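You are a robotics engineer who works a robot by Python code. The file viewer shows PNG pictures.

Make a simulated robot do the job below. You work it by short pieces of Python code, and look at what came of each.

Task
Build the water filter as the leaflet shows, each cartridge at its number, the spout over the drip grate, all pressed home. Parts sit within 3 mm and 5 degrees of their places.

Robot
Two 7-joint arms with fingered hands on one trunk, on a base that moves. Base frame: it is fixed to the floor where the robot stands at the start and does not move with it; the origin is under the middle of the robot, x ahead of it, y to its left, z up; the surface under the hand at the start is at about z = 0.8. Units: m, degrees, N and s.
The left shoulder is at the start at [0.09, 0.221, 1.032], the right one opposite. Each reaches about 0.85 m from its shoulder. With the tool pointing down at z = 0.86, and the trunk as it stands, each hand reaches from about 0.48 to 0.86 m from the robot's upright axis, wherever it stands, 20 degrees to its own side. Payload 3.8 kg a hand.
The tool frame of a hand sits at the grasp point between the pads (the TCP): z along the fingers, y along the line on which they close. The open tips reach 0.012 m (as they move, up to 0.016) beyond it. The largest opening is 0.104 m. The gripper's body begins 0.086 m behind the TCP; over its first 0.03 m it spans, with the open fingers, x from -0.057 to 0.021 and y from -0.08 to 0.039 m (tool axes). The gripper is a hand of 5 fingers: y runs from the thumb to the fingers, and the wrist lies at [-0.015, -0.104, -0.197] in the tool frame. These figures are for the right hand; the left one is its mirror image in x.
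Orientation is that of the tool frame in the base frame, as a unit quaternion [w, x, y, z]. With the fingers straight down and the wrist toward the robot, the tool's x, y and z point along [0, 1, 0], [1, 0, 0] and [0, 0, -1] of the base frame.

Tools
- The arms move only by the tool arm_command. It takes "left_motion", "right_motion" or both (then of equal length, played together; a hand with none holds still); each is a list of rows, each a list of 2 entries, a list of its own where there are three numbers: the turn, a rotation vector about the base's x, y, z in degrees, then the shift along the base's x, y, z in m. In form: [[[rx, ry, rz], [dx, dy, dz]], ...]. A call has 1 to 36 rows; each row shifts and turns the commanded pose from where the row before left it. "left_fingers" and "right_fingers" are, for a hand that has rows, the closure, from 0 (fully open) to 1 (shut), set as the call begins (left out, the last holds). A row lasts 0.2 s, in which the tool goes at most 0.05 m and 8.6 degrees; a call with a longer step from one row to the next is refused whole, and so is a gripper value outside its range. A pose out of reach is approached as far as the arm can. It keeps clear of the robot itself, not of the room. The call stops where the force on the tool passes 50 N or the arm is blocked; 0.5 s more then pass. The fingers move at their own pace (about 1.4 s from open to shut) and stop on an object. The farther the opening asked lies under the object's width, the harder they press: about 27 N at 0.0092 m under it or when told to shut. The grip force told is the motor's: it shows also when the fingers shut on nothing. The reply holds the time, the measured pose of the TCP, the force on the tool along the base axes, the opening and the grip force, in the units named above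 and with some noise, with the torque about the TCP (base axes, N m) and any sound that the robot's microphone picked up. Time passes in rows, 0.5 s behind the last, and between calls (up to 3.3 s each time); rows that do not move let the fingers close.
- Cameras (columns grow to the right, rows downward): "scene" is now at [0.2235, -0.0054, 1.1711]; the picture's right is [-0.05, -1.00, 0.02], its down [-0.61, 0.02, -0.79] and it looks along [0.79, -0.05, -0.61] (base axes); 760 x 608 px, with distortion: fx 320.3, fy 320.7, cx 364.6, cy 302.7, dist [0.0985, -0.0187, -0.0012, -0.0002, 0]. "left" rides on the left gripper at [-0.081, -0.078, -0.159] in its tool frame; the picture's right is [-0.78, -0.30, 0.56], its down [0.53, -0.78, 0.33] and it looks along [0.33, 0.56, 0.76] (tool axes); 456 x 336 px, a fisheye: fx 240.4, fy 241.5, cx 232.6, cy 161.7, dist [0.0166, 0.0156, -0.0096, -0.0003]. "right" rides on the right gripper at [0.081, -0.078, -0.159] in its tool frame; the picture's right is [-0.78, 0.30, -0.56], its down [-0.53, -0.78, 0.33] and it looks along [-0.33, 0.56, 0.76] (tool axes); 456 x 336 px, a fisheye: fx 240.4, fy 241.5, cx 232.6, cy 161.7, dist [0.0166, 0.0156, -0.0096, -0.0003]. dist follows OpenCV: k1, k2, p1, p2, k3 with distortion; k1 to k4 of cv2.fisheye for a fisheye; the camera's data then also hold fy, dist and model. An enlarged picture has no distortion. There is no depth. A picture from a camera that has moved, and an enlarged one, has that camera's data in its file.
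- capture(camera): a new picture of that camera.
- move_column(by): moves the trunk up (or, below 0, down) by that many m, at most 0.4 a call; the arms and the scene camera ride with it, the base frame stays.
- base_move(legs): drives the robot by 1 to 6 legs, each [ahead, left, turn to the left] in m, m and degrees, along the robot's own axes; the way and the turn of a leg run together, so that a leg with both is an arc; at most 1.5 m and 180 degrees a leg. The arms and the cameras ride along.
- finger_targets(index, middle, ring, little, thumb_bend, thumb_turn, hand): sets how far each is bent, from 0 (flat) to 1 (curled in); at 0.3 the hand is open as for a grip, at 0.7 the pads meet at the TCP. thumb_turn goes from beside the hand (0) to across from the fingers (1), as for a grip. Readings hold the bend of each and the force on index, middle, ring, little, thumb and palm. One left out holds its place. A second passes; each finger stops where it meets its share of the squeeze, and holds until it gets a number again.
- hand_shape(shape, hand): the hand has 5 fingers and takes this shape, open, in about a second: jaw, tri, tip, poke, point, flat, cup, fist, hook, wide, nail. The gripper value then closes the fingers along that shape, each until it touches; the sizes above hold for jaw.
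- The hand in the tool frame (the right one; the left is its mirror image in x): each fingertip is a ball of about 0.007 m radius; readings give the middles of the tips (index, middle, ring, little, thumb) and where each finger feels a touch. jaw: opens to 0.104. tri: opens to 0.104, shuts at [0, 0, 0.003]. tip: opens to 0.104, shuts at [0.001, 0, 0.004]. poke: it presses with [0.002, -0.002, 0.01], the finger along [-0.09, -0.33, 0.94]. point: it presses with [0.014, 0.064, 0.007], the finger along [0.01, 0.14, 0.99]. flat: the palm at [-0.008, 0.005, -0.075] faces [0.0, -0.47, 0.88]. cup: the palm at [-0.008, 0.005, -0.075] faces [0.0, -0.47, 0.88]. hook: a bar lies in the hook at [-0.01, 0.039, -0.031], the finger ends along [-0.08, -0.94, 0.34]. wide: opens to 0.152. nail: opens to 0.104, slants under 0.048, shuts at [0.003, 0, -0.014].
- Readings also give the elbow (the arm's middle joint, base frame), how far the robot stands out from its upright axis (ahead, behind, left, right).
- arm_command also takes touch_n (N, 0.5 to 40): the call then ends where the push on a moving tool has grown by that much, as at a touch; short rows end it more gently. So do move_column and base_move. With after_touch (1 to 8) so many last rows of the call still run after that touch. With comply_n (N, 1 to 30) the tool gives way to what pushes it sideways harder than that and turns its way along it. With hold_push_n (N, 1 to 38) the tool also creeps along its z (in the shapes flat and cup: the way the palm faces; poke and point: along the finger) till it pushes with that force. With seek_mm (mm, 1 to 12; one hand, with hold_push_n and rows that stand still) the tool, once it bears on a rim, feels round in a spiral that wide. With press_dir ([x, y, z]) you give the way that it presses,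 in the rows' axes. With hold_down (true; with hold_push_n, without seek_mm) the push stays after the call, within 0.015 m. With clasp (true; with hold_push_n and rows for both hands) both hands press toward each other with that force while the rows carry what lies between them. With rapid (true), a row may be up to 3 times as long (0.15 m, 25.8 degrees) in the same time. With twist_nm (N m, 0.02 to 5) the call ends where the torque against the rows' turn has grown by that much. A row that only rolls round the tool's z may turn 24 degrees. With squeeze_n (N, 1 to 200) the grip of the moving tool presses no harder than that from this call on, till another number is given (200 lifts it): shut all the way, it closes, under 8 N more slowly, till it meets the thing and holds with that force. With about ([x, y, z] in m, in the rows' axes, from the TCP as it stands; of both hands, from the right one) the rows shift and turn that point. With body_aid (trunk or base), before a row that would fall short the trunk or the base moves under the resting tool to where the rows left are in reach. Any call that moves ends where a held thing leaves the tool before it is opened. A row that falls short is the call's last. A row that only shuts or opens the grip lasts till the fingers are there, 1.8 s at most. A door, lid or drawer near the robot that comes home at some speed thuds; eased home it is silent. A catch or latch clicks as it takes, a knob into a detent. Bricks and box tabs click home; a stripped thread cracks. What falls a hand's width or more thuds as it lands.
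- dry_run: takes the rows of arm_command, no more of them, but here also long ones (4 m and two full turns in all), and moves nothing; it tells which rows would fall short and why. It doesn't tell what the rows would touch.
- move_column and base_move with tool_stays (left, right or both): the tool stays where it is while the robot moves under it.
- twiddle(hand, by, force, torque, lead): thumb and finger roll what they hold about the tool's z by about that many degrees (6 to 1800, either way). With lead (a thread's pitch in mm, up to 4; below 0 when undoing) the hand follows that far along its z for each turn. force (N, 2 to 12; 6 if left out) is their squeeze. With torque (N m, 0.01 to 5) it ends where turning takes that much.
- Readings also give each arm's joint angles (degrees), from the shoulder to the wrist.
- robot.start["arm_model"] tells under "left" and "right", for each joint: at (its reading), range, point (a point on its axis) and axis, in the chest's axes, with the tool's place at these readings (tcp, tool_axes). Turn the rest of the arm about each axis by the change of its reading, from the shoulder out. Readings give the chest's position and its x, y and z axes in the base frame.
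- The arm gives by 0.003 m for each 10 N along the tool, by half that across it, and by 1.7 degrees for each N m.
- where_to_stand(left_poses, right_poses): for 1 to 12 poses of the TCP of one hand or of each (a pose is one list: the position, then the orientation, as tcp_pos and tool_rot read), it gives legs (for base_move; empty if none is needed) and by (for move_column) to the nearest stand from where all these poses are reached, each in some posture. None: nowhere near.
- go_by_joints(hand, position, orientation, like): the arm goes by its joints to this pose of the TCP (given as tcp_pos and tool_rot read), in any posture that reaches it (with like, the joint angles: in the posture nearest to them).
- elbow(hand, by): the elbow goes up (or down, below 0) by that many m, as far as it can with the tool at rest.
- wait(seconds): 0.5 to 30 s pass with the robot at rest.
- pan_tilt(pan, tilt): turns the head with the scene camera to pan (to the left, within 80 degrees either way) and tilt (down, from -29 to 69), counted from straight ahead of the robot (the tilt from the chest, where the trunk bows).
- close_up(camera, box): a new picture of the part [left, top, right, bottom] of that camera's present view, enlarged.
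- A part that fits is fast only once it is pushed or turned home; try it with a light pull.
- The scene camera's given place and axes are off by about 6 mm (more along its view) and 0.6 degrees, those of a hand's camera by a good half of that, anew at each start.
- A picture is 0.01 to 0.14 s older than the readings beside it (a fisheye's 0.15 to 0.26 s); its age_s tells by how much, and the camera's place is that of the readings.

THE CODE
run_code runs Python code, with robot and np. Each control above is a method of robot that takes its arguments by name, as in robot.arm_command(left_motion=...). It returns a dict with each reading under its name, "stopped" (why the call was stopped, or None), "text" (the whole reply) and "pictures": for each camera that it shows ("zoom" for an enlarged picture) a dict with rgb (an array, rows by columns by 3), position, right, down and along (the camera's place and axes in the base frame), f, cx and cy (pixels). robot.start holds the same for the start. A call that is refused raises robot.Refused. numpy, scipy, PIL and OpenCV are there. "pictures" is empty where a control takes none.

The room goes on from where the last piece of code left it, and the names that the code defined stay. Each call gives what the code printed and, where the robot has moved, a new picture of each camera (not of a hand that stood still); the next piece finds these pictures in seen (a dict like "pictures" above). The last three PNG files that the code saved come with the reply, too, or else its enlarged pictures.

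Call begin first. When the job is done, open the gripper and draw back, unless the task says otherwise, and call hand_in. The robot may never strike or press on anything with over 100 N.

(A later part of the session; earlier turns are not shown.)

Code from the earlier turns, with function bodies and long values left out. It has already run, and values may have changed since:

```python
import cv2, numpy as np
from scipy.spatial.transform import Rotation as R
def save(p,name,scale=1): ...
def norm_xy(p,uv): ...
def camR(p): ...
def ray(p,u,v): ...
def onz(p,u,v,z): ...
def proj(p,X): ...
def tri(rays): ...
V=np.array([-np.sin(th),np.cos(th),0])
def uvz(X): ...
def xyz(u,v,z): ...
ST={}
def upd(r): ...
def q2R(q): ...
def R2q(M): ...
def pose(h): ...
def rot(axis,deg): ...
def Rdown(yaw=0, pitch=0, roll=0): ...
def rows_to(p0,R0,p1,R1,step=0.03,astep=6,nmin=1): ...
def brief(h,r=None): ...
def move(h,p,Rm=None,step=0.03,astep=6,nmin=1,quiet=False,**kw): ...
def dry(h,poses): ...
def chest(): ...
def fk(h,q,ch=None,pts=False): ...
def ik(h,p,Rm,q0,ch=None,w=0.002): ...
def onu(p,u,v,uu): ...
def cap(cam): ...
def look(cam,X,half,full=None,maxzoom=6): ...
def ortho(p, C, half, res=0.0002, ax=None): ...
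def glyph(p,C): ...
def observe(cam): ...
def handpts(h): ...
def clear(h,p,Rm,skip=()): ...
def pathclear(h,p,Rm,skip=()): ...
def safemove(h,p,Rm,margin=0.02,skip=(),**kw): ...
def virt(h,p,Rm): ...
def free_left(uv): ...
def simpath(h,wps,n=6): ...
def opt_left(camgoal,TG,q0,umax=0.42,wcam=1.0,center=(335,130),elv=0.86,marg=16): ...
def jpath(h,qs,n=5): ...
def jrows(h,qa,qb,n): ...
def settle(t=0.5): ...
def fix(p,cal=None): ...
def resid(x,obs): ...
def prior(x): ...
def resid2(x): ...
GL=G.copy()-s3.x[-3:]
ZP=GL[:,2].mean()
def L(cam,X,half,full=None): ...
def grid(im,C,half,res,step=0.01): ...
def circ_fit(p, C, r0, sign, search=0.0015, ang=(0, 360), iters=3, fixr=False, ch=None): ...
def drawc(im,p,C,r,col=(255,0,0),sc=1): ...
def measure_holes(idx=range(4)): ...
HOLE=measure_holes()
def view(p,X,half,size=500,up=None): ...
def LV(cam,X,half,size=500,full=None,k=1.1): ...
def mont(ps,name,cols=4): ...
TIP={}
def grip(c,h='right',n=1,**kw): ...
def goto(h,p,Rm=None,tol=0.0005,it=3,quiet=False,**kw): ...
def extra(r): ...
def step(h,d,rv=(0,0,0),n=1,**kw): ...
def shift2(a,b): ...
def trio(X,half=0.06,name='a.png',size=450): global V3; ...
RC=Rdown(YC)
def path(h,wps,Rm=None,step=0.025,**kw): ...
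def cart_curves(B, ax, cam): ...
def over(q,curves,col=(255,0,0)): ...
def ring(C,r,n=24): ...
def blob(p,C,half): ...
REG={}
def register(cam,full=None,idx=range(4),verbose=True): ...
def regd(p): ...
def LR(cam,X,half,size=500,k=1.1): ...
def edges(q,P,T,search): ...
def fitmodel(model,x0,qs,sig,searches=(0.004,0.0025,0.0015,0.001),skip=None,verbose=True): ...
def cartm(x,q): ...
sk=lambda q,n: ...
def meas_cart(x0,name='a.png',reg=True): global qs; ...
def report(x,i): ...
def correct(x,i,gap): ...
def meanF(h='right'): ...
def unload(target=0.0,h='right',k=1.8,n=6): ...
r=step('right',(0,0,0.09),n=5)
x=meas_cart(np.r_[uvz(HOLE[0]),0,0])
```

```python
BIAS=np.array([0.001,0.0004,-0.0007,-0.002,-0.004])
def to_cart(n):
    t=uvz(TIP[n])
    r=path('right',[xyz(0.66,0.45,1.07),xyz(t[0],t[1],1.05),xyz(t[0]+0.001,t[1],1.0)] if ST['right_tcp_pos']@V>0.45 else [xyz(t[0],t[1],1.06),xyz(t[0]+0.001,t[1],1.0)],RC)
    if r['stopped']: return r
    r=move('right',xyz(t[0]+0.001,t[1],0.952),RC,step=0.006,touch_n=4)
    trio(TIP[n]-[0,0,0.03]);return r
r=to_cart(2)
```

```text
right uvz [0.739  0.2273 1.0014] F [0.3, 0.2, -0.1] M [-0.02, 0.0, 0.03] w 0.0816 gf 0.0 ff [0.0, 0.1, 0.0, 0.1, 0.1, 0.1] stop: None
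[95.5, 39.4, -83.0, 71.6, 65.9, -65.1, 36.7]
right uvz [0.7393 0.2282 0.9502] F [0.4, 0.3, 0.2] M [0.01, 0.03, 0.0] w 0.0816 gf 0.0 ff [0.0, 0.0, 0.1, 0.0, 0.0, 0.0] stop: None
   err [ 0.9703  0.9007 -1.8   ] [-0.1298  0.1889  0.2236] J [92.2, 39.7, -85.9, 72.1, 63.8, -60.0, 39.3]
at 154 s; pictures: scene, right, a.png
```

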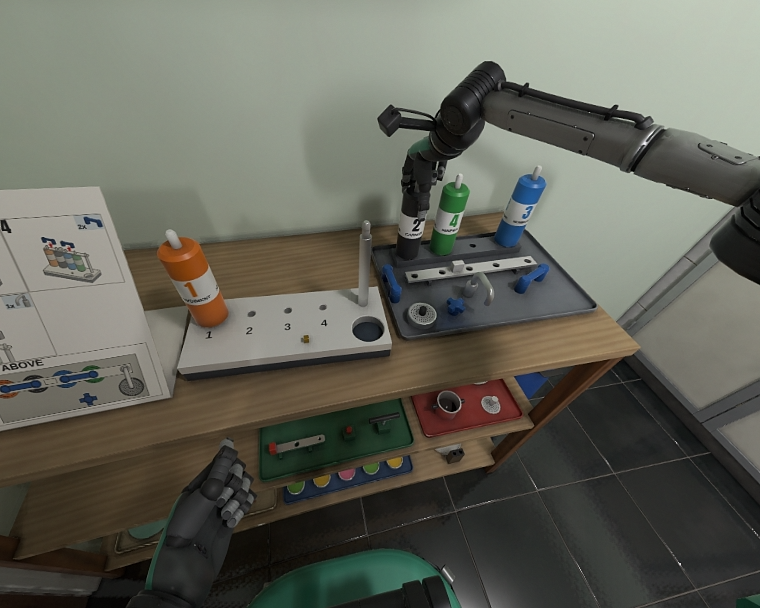

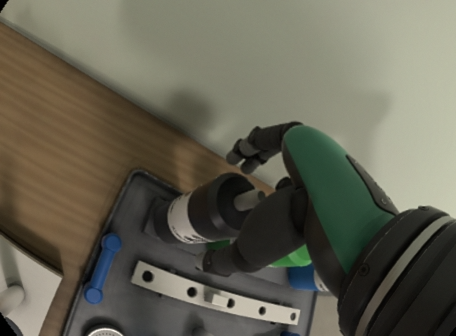

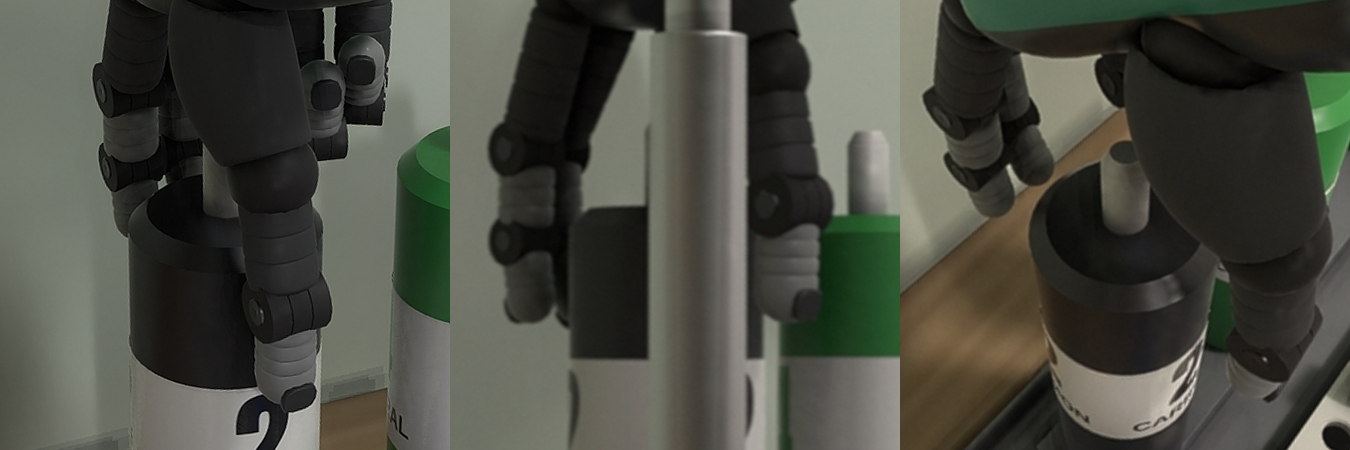

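```python
def lift_cart(n):
    r=grip(1.0,squeeze_n=6);brief('right')
    r=grip(1.0,squeeze_n=22,n=3);brief('right');extra(r)
    if not(0.034<r['right_gripper_width']<0.046): print('odd width');return False
    r=step('right',(0,0,0.03),n=6,touch_n=8);brief('right')
    if r['stopped']: return False
    r=step('right',(0,0,0.083),n=4);F=meanF();print('weight',F)
    return F[2]<-1.5
def carry(n):
    i=n-1;h=uvz(HOLE[i]);t=uvz(pose('right')[0]);vv=h[1]-0.006
    r=path('right',[xyz(0.66,t[1],1.065),xyz(0.66,vv,1.065),xyz(h[0],vv,1.05),xyz(h[0],h[1]-0.001,1.004)],RC);settle()
    p_,R_=pose('right');B=p_+R_@np.array([0,-0.0005,0.130])
    x=meas_cart(np.r_[uvz(B),0,0])-BIAS;report(x,i);return x
if lift_cart(2): x=carry(2)
```

```text
right uvz [0.7393 0.2282 0.95  ] F [-0.6, -0.5, -0.8] M [0.0, 0.04, -0.01] w 0.0458 gf 6.3 ff [1.6, 2.3, 0.0, 0.0, 4.1, 0.0] stop: None
right uvz [0.7394 0.2281 0.9501] F [0.7, 0.1, 0.2] M [0.03, 0.04, 0.0] w 0.0404 gf 21.7 ff [11.2, 11.8, 0.0, 0.0, 22.2, 0.1] stop: None
  > left_mean force: [0.09, 0.1, 0.2]
  > right_mean force: [0.09, 0.07, -0.19]
  > right_touch: [[0.0086, 0.0231, 0.0043], [-0.0083, 0.0223, 0.0035], -, -, [-0.0001, -0.0279, 0.003]]
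right uvz [0.7387 0.2263 0.98  ] F [-0.1, 0.3, -3.0] M [-0.01, 0.01, 0.0] w 0.0396 gf 22.5 ff [11.2, 11.4, 0.0, 0.0, 22.0, 0.0] stop: None
weight [-0.42 -0.4  -2.34]
right uvz [0.5831 0.5521 1.0046] F [0.6, 0.9, -2.5] M [-0.02, 0.0, 0.0] w 0.0392 gf 21.9 ff [11.0, 11.3, 0.0, 0.1, 21.6, 0.1] stop: None
  > right_touch: [[0.008, 0.0232, 0.0039], [-0.0073, 0.0233, 0.0043], -, -, [0.0005, -0.0272, 0.0037]]
[100.9, 6.7, -88.9, 86.1, 57.2, -85.8, 81.9]
scene reg n 3 mm 0.08 res [0.04 0.07 0.1 ]
left reg n 2 mm 0.17 res [0.06 0.06]
   scene {'body': (36, 0.08), 'rim': (16, 0.04), 'l0': (16, 0.04), 'l1': (16, 0.07), 'top': (9, 0.17)}
   left {'body': (36, 0.48), 'rim': (12, 0.69), 'l0': (15, 0.12), 'l1': (16, 0.17), 'nip': (9, 0.85)}
tip-hole mm [-1.3  2.  14.5] tilt [-0.46 -0.78]
at 166 s; pictures: scene, right, a.png
```

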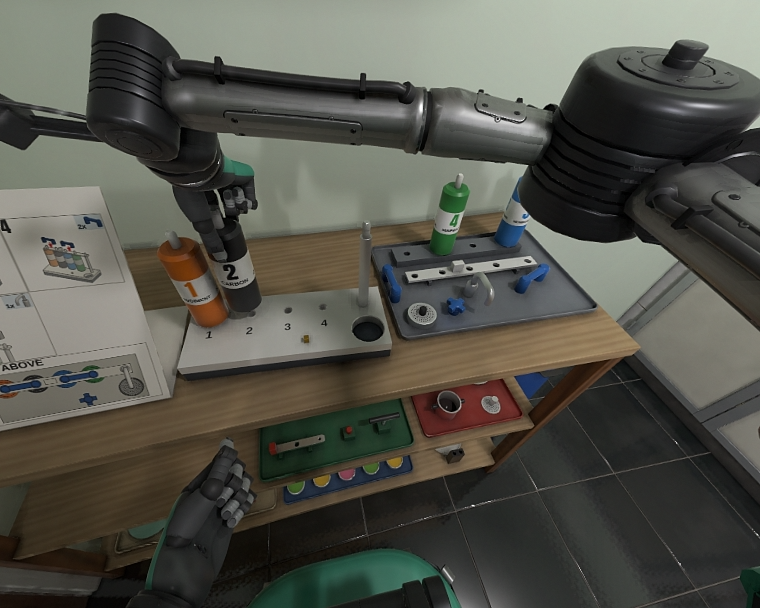

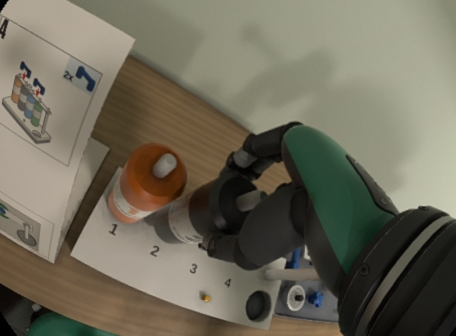

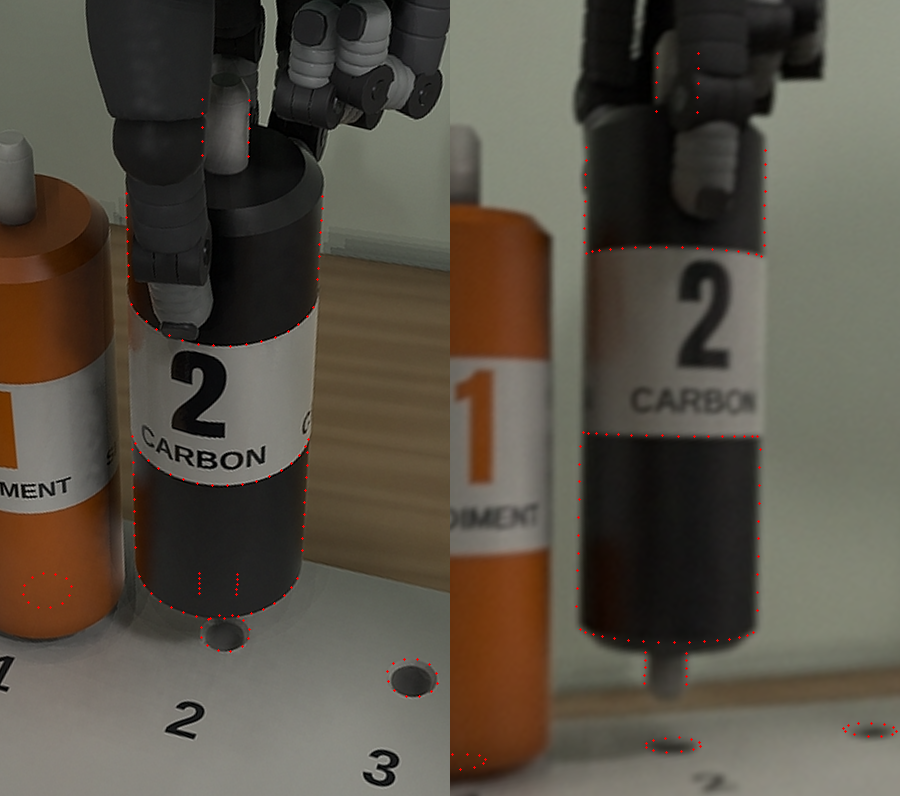

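```python
def insert_cart(x,i):
    for k in range(3):
        x=meas_cart(correct(x,i,0.003))-BIAS;d=report(x,i)
        if np.hypot(d[0],d[1])<0.0018 and np.abs(x[3:5]).max()<0.015: break
    else: return False
    z0=ST['right_tcp_pos'][2]
    r=step('right',(0,0,-(d[2]+0.009)),n=6,touch_n=8);brief('right');print('went',z0-ST['right_tcp_pos'][2],'of',d[2]+0.016)
    if r['stopped']: return False
    r=step('right',(0,0,-0.018),n=14,touch_n=19);brief('right');extra(r);print('went',z0-ST['right_tcp_pos'][2],'of',d[2]+0.016)
    mont([LR('left',HOLE[i]+[0,0,0.01],(0.04,0.025),600)],'b.png')
    return 'snap' in r['text']
ok=insert_cart(x,1);print(ok)
```

```text
tip-hole mm [-1.3  2.  14.5] tilt [-0.46 -0.78]
right uvz [0.5862 0.5522 0.9928] F [0.6, 0.0, -2.1] M [-0.01, 0.04, 0.0] w 0.0392 gf 22.8 ff [11.0, 11.3, 0.0, 0.1, 21.6, 0.1] stop: None
scene reg n 3 mm 0.05 res [0.03 0.04 0.05]
left reg n 2 mm 0.37 res [0.14 0.14]
   scene {'body': (36, 0.14), 'rim': (16, 0.04), 'l0': (16, 0.04), 'l1': (16, 0.11), 'top': (10, 0.17)}
   left {'body': (29, 0.74), 'rim': (11, 0.83), 'l0': (16, 0.19), 'l1': (15, 0.13), 'nip': (10, 0.73)}
tip-hole mm [-1.4 -0.3  5.4] tilt [-0.29 -0.23]
right uvz [0.5852 0.5508 0.9792] F [-0.5, -0.1, 2.5] M [-0.01, 0.0, 0.02] w 0.0392 gf 21.5 ff [11.2, 11.5, 0.1, 0.1, 22.2, 0.0] stop: None
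went 0.013600000000000056 of 0.021379584475164845
right uvz [0.586  0.5526 0.9723] F [0.7, 0.9, 20.8] M [0.0, 0.09, 0.0] w 0.0403 gf 21.4 ff [11.5, 12.1, 0.1, 0.0, 23.9, 0.0] stop: None
  > right_touch: [[0.0074, 0.0222, 0.0036], [-0.0099, 0.0237, 0.0041], -, -, [-0.0007, -0.0279, 0.0028]]
  > heard: snap
went 0.020499999999999963 of 0.021379584475164845
True
at 171 s; pictures: scene, right, a.png, b.png
```

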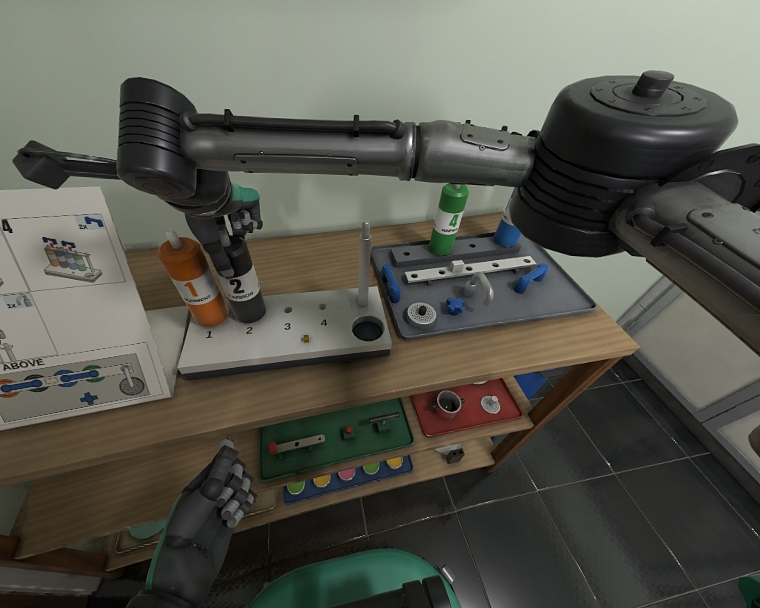

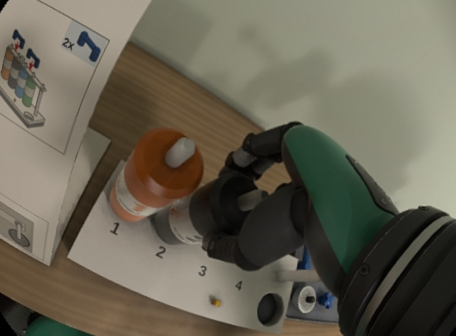

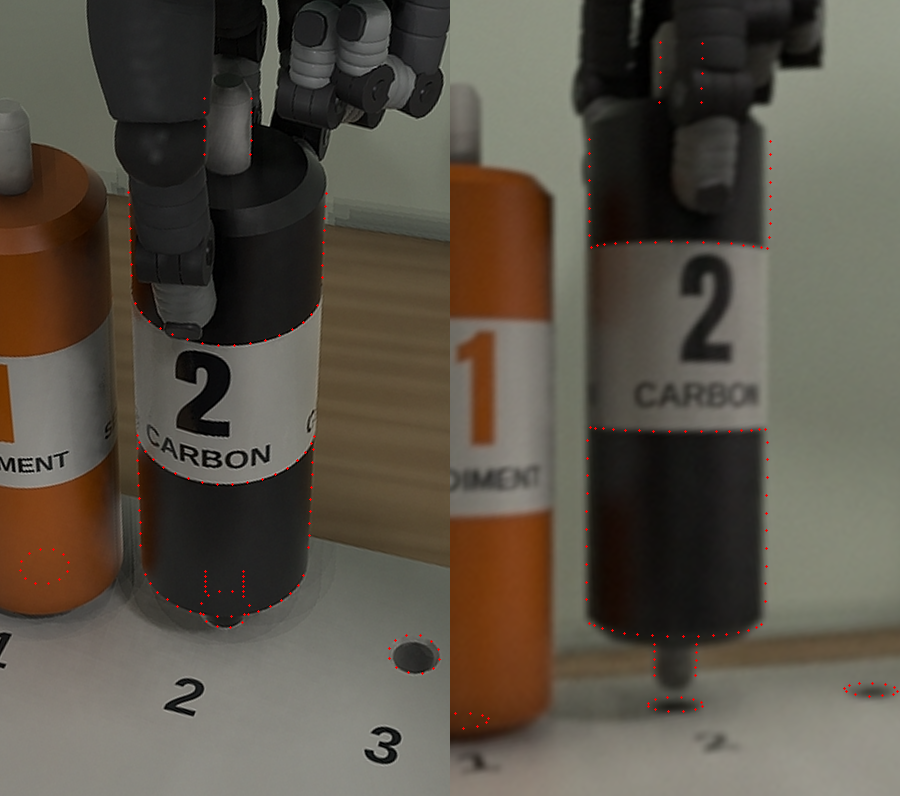

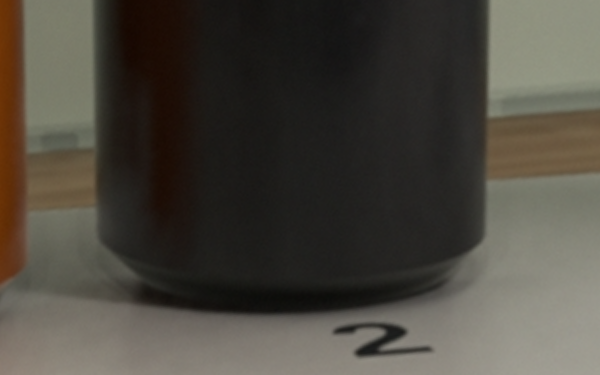

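```python
def release_cart():
    unload(0,k=1.4)
    r=grip(0.22);brief('right')
    r=step('right',(0,0,0.095),n=5);brief('right')
release_cart()
dry('right',[(xyz(0.66,0.45,1.07),RC),(TIP[3]+[0,0,0.05],RC),(TIP[3]-[0,0,0.046],RC),(TIP[3]+[0,0,0.07],RC)])
r=to_cart(3)
```

```text
F [ 1.16  0.25 20.16] z 0.9723
   F [ 0.07  1.17 14.24] z 0.9727
   F [1.09 0.98 6.64] z 0.9733
   F [0.78 0.95 1.72] z 0.9736
   F [ 0.24 -0.14  0.8 ] z 0.9737
right uvz [0.5855 0.5523 0.9728] F [0.3, -0.6, 1.2] M [-0.02, 0.01, 0.01] w 0.0819 gf 0.0 ff [0.0, 0.0, 0.1, 0.0, 0.0, 0.1] stop: None
right uvz [0.5849 0.5527 1.0683] F [0.5, 0.2, -0.1] M [-0.03, 0.01, -0.01] w 0.0819 gf 0.1 ff [0.0, 0.0, 0.1, 0.0, 0.0, 0.0] stop: None
every row is in reach
right fingertips at the last pose, as now bent (base frame): [[0.744, -0.277, 1.063], [0.737, -0.293, 1.063], [0.681, -0.289, 1.123], [0.675, -0.298, 1.13], [0.65, -0.251, 1.065]]
right uvz [ 0.745  -0.0118  0.9973] F [0.2, -0.1, -0.2] M [0.0, 0.0, -0.01] w 0.0819 gf 0.0 ff [0.0, 0.0, 0.0, 0.0, 0.1, 0.0] stop: None
[94.2, 47.6, -76.9, 43.4, 83.3, -59.7, -4.4]
right uvz [ 0.7479 -0.0103  0.9529] F [-0.9, -0.1, 0.1] M [-0.01, -0.02, -0.04] w 0.0819 gf 0.0 ff [0.0, 0.1, 0.1, 0.0, 0.0, 0.0] stop: None
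   err [ 2.0747 -0.434   0.9   ] [0.0295 0.1594 0.1292] J [89.2, 47.0, -76.1, 42.7, 83.3, -55.1, -4.9]
at 187 s; pictures: scene, right, a.png
```

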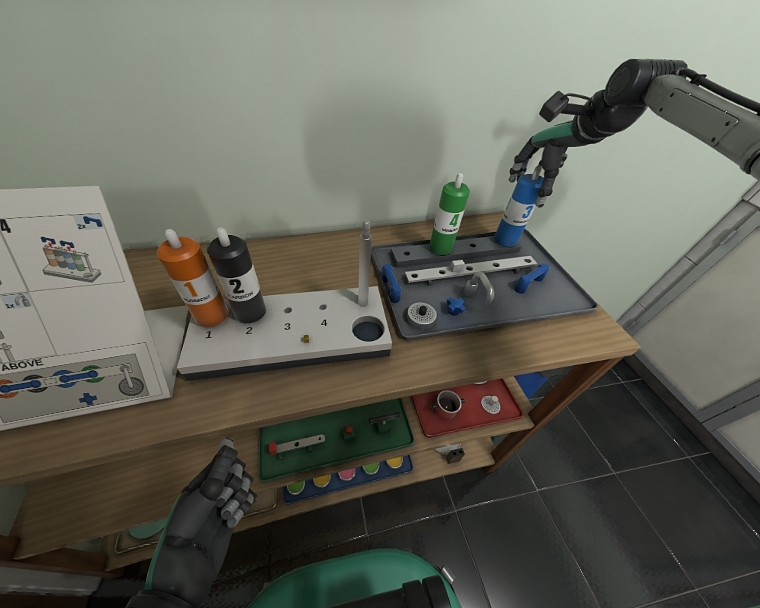

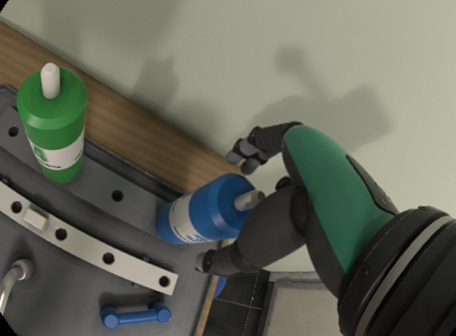

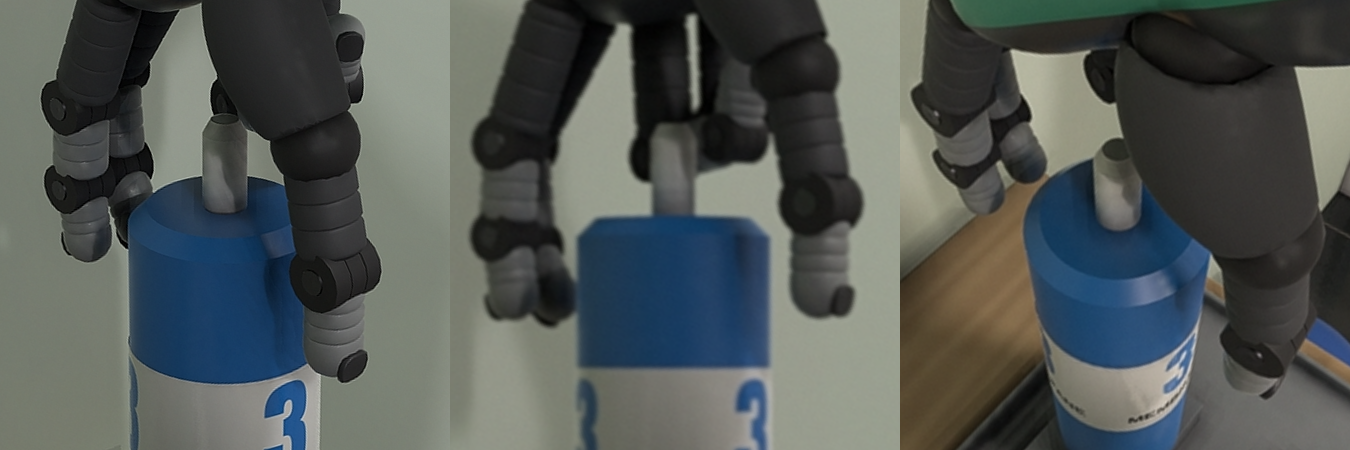

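```python
if lift_cart(3): x=carry(3)
```

```text
right uvz [ 0.748  -0.0102  0.9532] F [1.1, 0.3, 0.6] M [-0.01, -0.04, 0.01] w 0.0433 gf 5.2 ff [3.1, 4.1, 0.0, 0.0, 6.6, 0.1] stop: None
right uvz [ 0.7479 -0.0103  0.953 ] F [0.0, -0.3, 0.7] M [-0.03, 0.03, -0.03] w 0.0386 gf 22.0 ff [10.9, 11.8, 0.1, 0.0, 22.3, 0.1] stop: None
  > left_mean force: [-0.27, 0.02, -0.32]
  > right_mean force: [0.35, 0.18, 0.16]
  > right_touch: [[0.0077, 0.0226, 0.0041], [-0.0086, 0.0223, 0.0037], -, -, [-0.0008, -0.0267, 0.0033]]
right uvz [ 0.7474 -0.0111  0.9823] F [-1.4, -0.5, -2.8] M [0.01, -0.01, 0.0] w 0.0388 gf 22.5 ff [10.6, 11.7, 0.0, 0.0, 22.4, 0.0] stop: None
weight [-0.13 -0.15 -2.11]
right uvz [0.5824 0.489  1.0041] F [0.3, -1.3, -1.6] M [0.03, -0.05, -0.02] w 0.0382 gf 21.7 ff [10.4, 11.1, 0.0, 0.1, 21.4, 0.1] stop: None
  > right_touch: [[0.0071, 0.0218, 0.0042], [-0.0086, 0.0223, 0.0035], -, -, [-0.0002, -0.0266, 0.0029]]
[99.1, 18.6, -87.2, 96.7, 56.0, -86.4, 79.8]
scene reg n 2 mm 0.04 res [0.03 0.03]
left no registration
   scene {'body': (36, 0.15), 'rim': (16, 0.19), 'l0': (16, 0.15), 'l1': (16, 0.07), 'top': (5, 0.09)}
   left {'body': (29, 0.88), 'rim': (13, 0.68), 'l0': (15, 0.31), 'l1': (15, 0.18), 'nip': (7, 0.83)}
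tip-hole mm [ 1.2 -1.8 10.8] tilt [-0.8  -0.77]
at 201 s; pictures: scene, right, a.png
```

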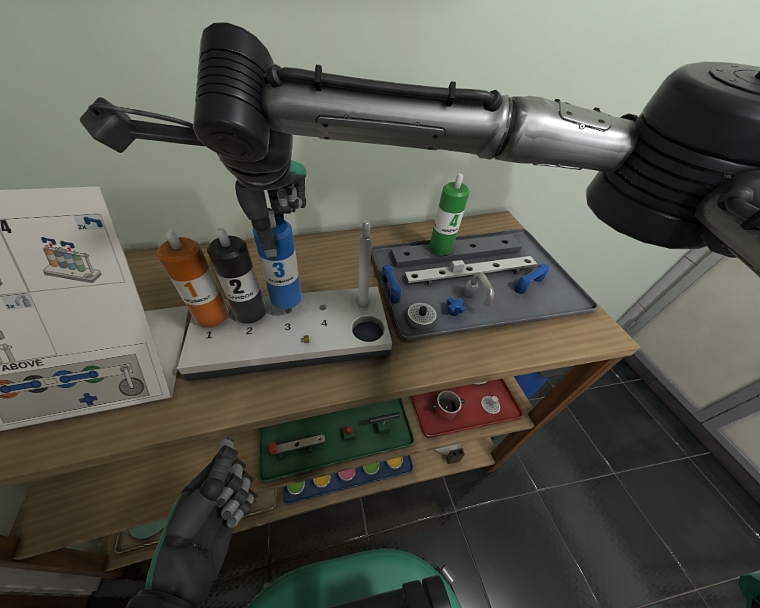

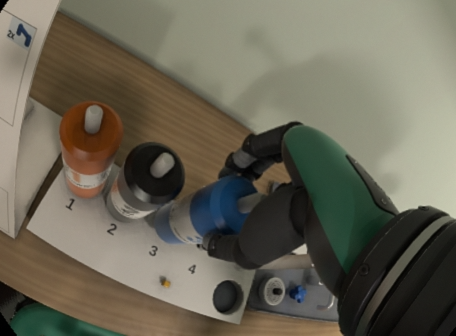

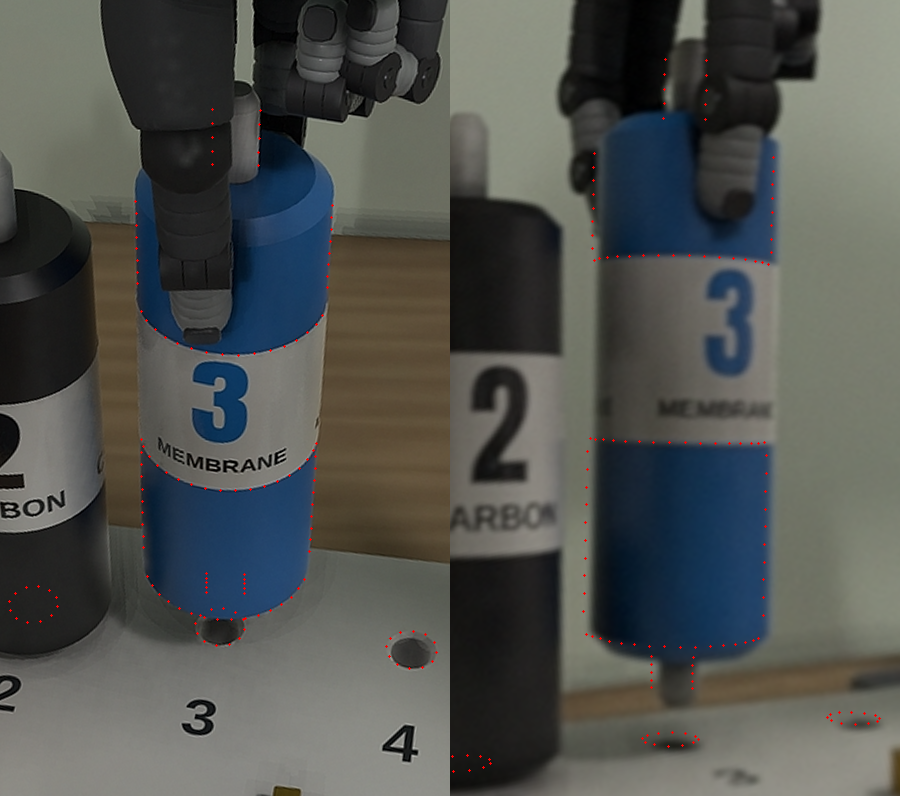

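```python
def blob(p,C,half):
    X=np.array(C);D=np.linalg.norm(X-p['position'])
    for it in range(3):
        q=view(p,X,(half[0]*1.6,half[1]*2),320);g=cv2.GaussianBlur(q['rgb'].astype(np.float32).mean(2),(0,0),1.5)
        bg=cv2.morphologyEx(g,cv2.MORPH_CLOSE,np.ones((45,45),np.uint8))
        w=np.clip((bg-g)/(bg+1)-0.10,0,None)
        gy,gx=np.indices(w.shape);k=q['f']/D
        m=(np.abs(gx-q['cx'])<half[0]*k)&(np.abs(gy-q['cy'])<half[1]*k*0.8);w=w*m
        if w.sum()<20 or g[m].min()<1: return None
        d=ray(q,(gx*w).sum()/w.sum(),(gy*w).sum()/w.sum())[1];X=p['position']+d*D
    if np.linalg.norm(X-C)>0.004: return None
    return d
x=meas_cart(x+BIAS)-BIAS;report(x,2);
```

```text
scene reg n 2 mm 0.04 res [0.03 0.03]
left reg n 3 mm 0.42 res [3.53 2.36 1.31]
   scene {'body': (36, 0.15), 'rim': (16, 0.22), 'l0': (16, 0.17), 'l1': (16, 0.06), 'top': (6, 0.12)}
   left {'body': (23, 0.73), 'rim': (10, 0.52), 'l0': (15, 0.35), 'l1': (16, 0.12), 'nip': (6, 0.65)}
tip-hole mm [ 1.  -2.  10.8] tilt [-0.75 -0.72]
at 201 s; pictures: a.png
```

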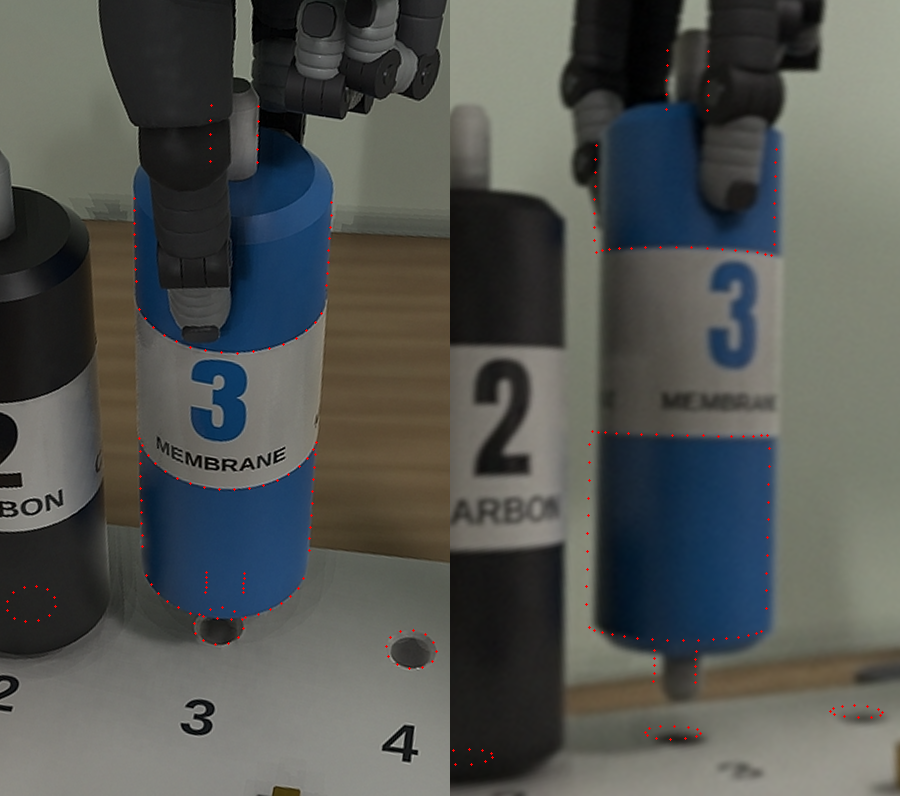

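```python
STEM=xyz(0.5115,0.4607,ZP)
def stemdir(p,C):
    q=view(p,C,0.014,200);im=cv2.GaussianBlur(q['rgb'].astype(np.float32),(0,0),1);w=np.clip((im[...,0]-im[...,2])/(im.sum(2)+20)-0.12,0,0.05)
    if w.sum()<20:return None
    gy,gx=np.indices(w.shape);return ray(q,(gx*w).sum()/w.sum(),(gy*w).sum()/w.sum())[1]
LM=[('g',2),('g',3),('h',3),('s',0)]
_register=register
def register(cam,full=None,idx=range(4),verbose=True):
    if cam!='left' or pose('left')[0][2]>0.95: return _register(cam,full,idx,verbose)
    full=cap(cam);W=[]
    for t,i in LM:
        C={'g':GL[i],'h':HOLE[i]-[0,0,0.0006],'s':STEM+[0,0,0.00675]}[t];p=L(cam,C,0.03,full)
        d=stemdir(p,C) if t=='s' else blob(p,C,(0.011,0.006))
        if d is None: continue
        a_=C-p['position'];D=np.linalg.norm(a_);w=np.cross(d,a_/D);W.append(w);print('   ',t,i,(w*D*1000).round(1),end='')
    print()
    if W: REG[cam]=R.from_rotvec(np.median(W,axis=0)).as_matrix()
x=meas_cart(x+BIAS)-BIAS;report(x,2);
```

```text
scene reg n 2 mm 0.04 res [0.03 0.03]
    g 2 [-0.6 -1.2  1.8]    g 3 [-1.2 -0.8  0.2]    h 3 [-0.9 -1.2  2.1]    s 0 [-1.7 -1.8  2.1]
   scene {'body': (36, 0.11), 'rim': (16, 0.08), 'l0': (16, 0.04), 'l1': (16, 0.09), 'top': (5, 0.03)}
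   left {'body': (32, 0.81), 'rim': (13, 0.38), 'l0': (16, 0.09), 'l1': (16, 0.16), 'nip': (8, 0.26)}
tip-hole mm [ 0.4 -1.7 11.9] tilt [-0.91 -0.85]
at 201 s; pictures: a.png
```

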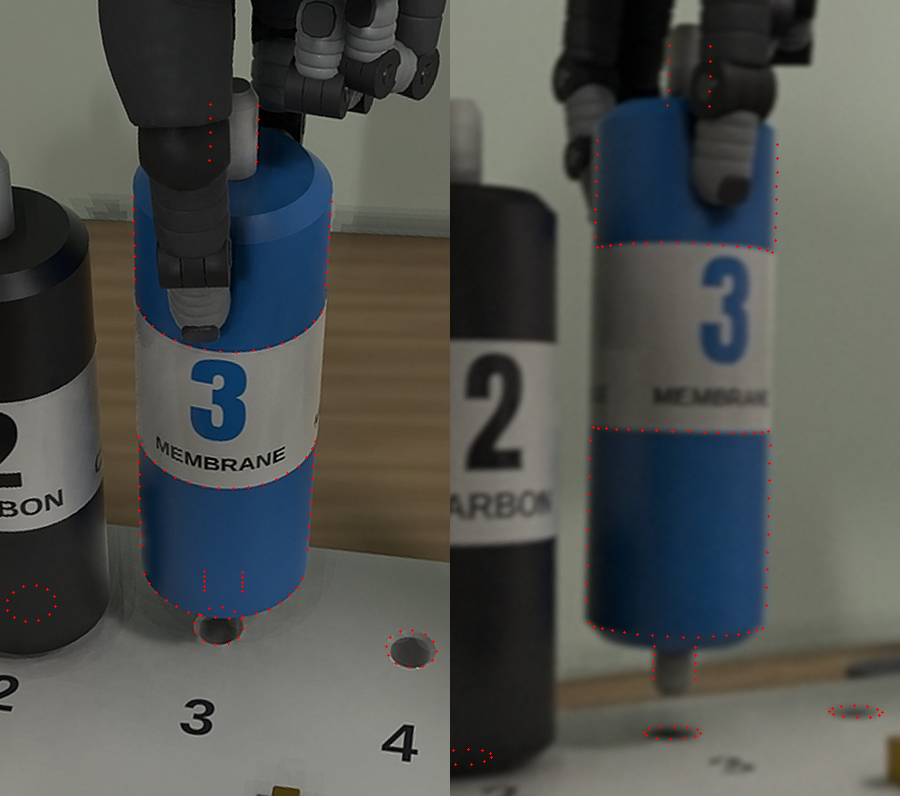

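```python
ok=insert_cart(x,2);print(ok)
```

```text
tip-hole mm [ 0.4 -1.7 11.9] tilt [-0.91 -0.85]
right uvz [0.5856 0.4939 0.9956] F [0.2, -0.9, -2.5] M [0.0, -0.03, 0.04] w 0.0382 gf 21.9 ff [10.4, 11.2, 0.0, 0.1, 21.3, 0.1] stop: None
scene reg n 2 mm 0.04 res [0.02 0.02]
    g 2 [-0.7 -1.2  1.6]    g 3 [-1.2 -0.8  0.2]    h 3 [-0.9 -1.2  1.8]    s 0 [-1.7 -1.8  2. ]
   scene {'body': (35, 0.15), 'rim': (16, 0.16), 'l0': (16, 0.07), 'l1': (16, 0.04), 'top': (5, 0.07)}
   left {'body': (33, 0.76), 'rim': (11, 0.36), 'l0': (16, 0.12), 'l1': (16, 0.3), 'nip': (10, 0.65)}
tip-hole mm [ 0.8 -0.2  3. ] tilt [-0.16 -0.08]
right uvz [0.5846 0.4923 0.9869] F [-0.2, 0.1, 2.6] M [0.04, 0.04, 0.0] w 0.0385 gf 21.9 ff [11.8, 12.2, 0.1, 0.1, 22.9, 0.0] stop: None
went 0.008700000000000041 of 0.019048433535761675
right uvz [0.5848 0.4926 0.9751] F [0.2, 1.7, 14.4] M [0.0, 0.07, 0.01] w 0.0385 gf 21.7 ff [11.9, 12.1, 0.0, 0.1, 23.3, 0.1] stop: None
  > right_touch: [[0.0071, 0.0216, 0.0043], [-0.0079, 0.0237, 0.0041], -, -, [-0.0013, -0.0278, 0.0023]]
  > heard: snap
went 0.020500000000000074 of 0.019048433535761675
True
at 207 s; pictures: scene, right, a.png, b.png
```

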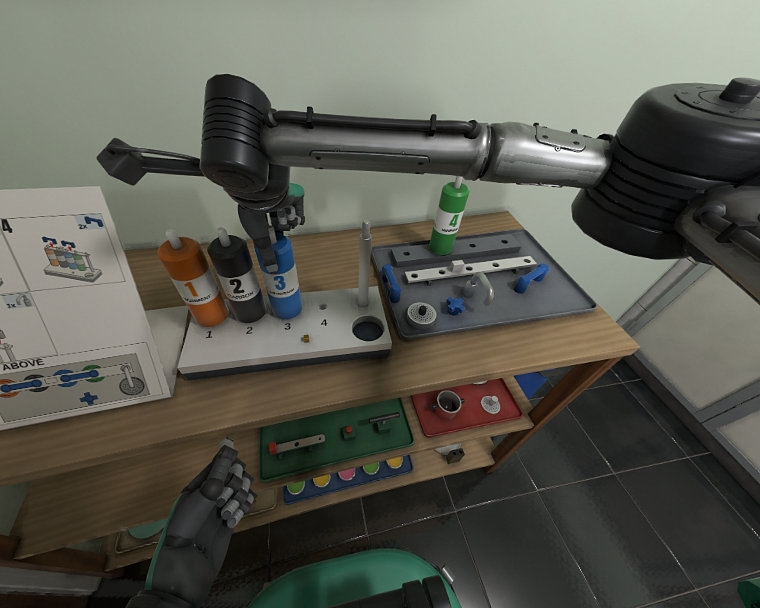

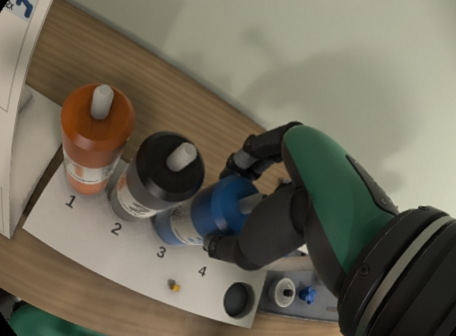

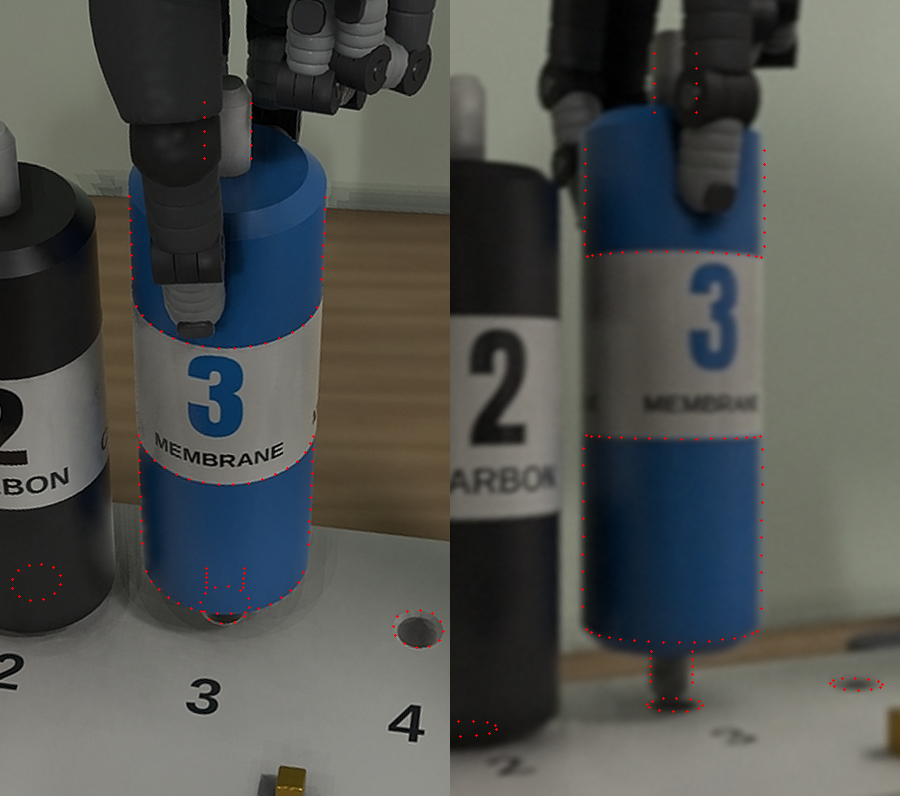

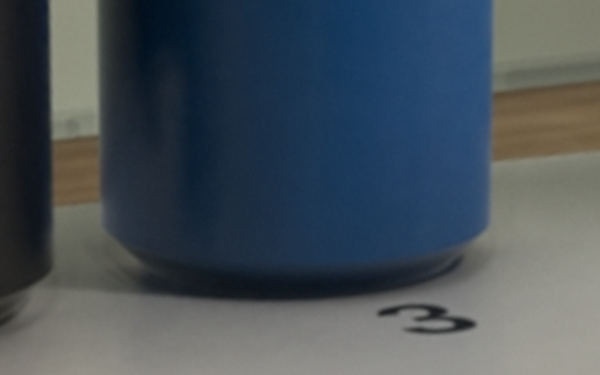

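```python
release_cart()
r=to_cart(4)
```

```text
F [-0.34  0.46 14.29] z 0.9752
   F [0.28 0.71 9.42] z 0.9754
   F [ 0.1  -0.21  2.82] z 0.9766
   F [0.53 1.31 0.67] z 0.9768
right uvz [0.5853 0.4929 0.9748] F [-0.1, 0.3, 0.5] M [0.0, -0.02, 0.01] w 0.083 gf 0.1 ff [0.1, 0.1, 0.1, 0.0, 0.1, 0.1] stop: None
right uvz [0.5856 0.4922 1.0691] F [-0.2, -0.1, 0.1] M [0.02, -0.03, -0.01] w 0.083 gf 0.1 ff [0.0, 0.0, 0.0, 0.1, 0.0, 0.1] stop: None
right uvz [0.7436 0.1476 1.0007] F [0.0, 0.6, 0.4] M [0.0, -0.01, 0.01] w 0.083 gf 0.1 ff [0.0, 0.1, 0.0, 0.0, 0.0, 0.0] stop: None
[95.5, 45.7, -81.9, 68.1, 70.6, -62.5, 26.6]
right uvz [0.7406 0.1465 0.951 ] F [0.2, 1.0, -0.3] M [0.01, 0.02, -0.02] w 0.083 gf 0.1 ff [0.0, 0.1, 0.1, 0.0, 0.0, 0.1] stop: None
   err [-1.5347 -0.1772 -1.    ] [-0.0354  0.2539 -0.0302] J [90.5, 46.4, -82.4, 69.1, 68.1, -57.8, 28.4]
at 221 s; pictures: scene, right, a.png
```

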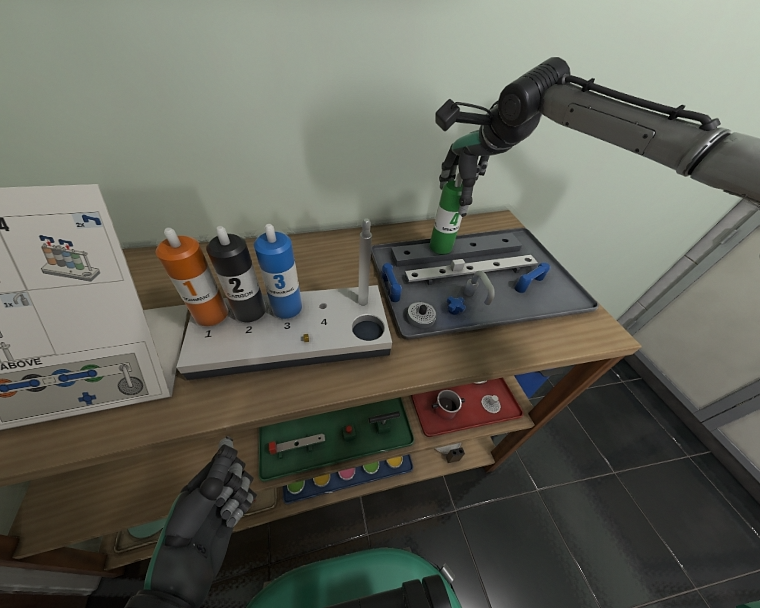

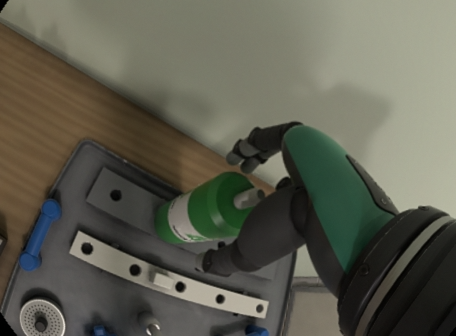

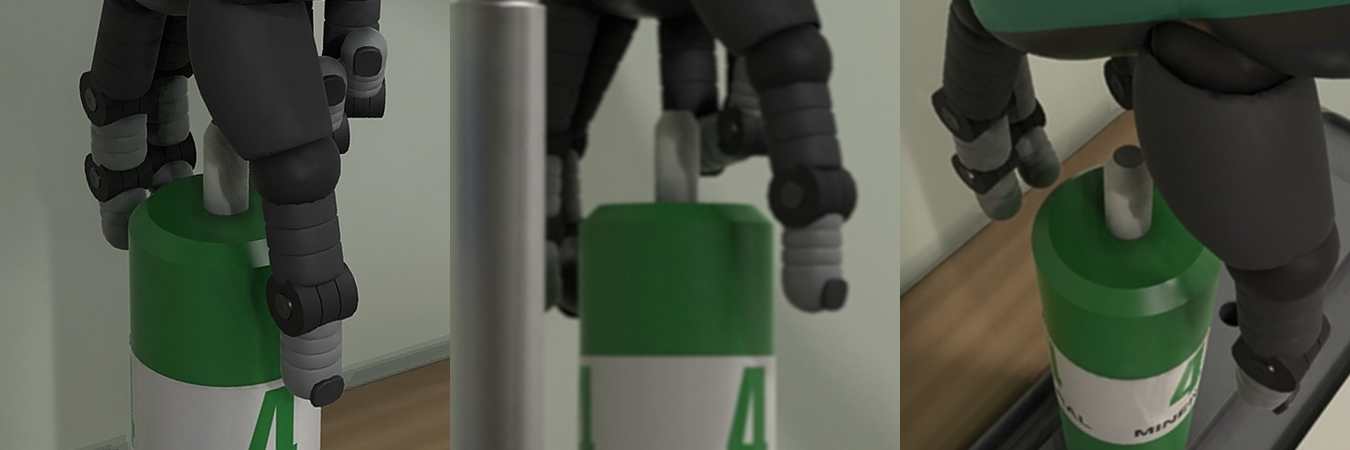

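```python
LM=[('g',2),('g',3),('s',0)]
if lift_cart(4): x=carry(4)
```

```text
right uvz [0.7406 0.1465 0.9511] F [-0.3, 0.7, 0.8] M [-0.03, -0.02, -0.03] w 0.0458 gf 6.0 ff [2.8, 2.9, 0.1, 0.0, 5.3, 0.1] stop: None
right uvz [0.7406 0.1466 0.9511] F [-0.1, 0.7, -0.5] M [-0.03, 0.0, -0.02] w 0.0411 gf 22.2 ff [10.1, 11.2, 0.0, 0.0, 20.6, 0.0] stop: None
  > left_mean force: [0.24, 0.13, 0.08]
  > right_mean force: [0.25, -0.24, -0.25]
  > right_touch: [[0.0075, 0.0232, 0.0029], [-0.0077, 0.0227, 0.0039], -, -, [0.0009, -0.0277, 0.0031]]
right uvz [0.7402 0.1482 0.9814] F [0.2, -0.2, -2.7] M [0.02, 0.01, 0.01] w 0.0406 gf 22.1 ff [10.0, 11.1, 0.0, 0.0, 20.6, 0.0] stop: None
weight [ 0.29  0.03 -2.6 ]
right uvz [0.583  0.4267 1.0023] F [-0.6, 0.3, -2.7] M [-0.03, -0.02, 0.04] w 0.0405 gf 22.0 ff [10.0, 11.0, 0.0, 0.1, 20.4, 0.0] stop: None
  > right_touch: [[0.0074, 0.0231, 0.004], [-0.0084, 0.0237, 0.0048], -, -, [-0.0002, -0.0271, 0.0026]]
[98.6, 30.4, -86.4, 105.1, 56.6, -84.5, 76.4]
scene reg n 1 mm 0.06 res [0.]
    g 3 [-0.1  0.3 -1. ]    s 0 [-0.6 -1.   1.9]
   scene {'body': (36, 0.14), 'rim': (16, 0.04), 'l0': (16, 0.03), 'l1': (16, 0.1), 'top': (1, 0.76)}
   left {'body': (32, 0.44), 'rim': (12, 0.7), 'l0': (15, 0.12), 'l1': (16, 0.1), 'nip': (8, 0.56)}
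tip-hole mm [ 0.8 -0.1 14.7] tilt [-1.19 -0.5 ]
at 233 s; pictures: scene, right, a.png
```

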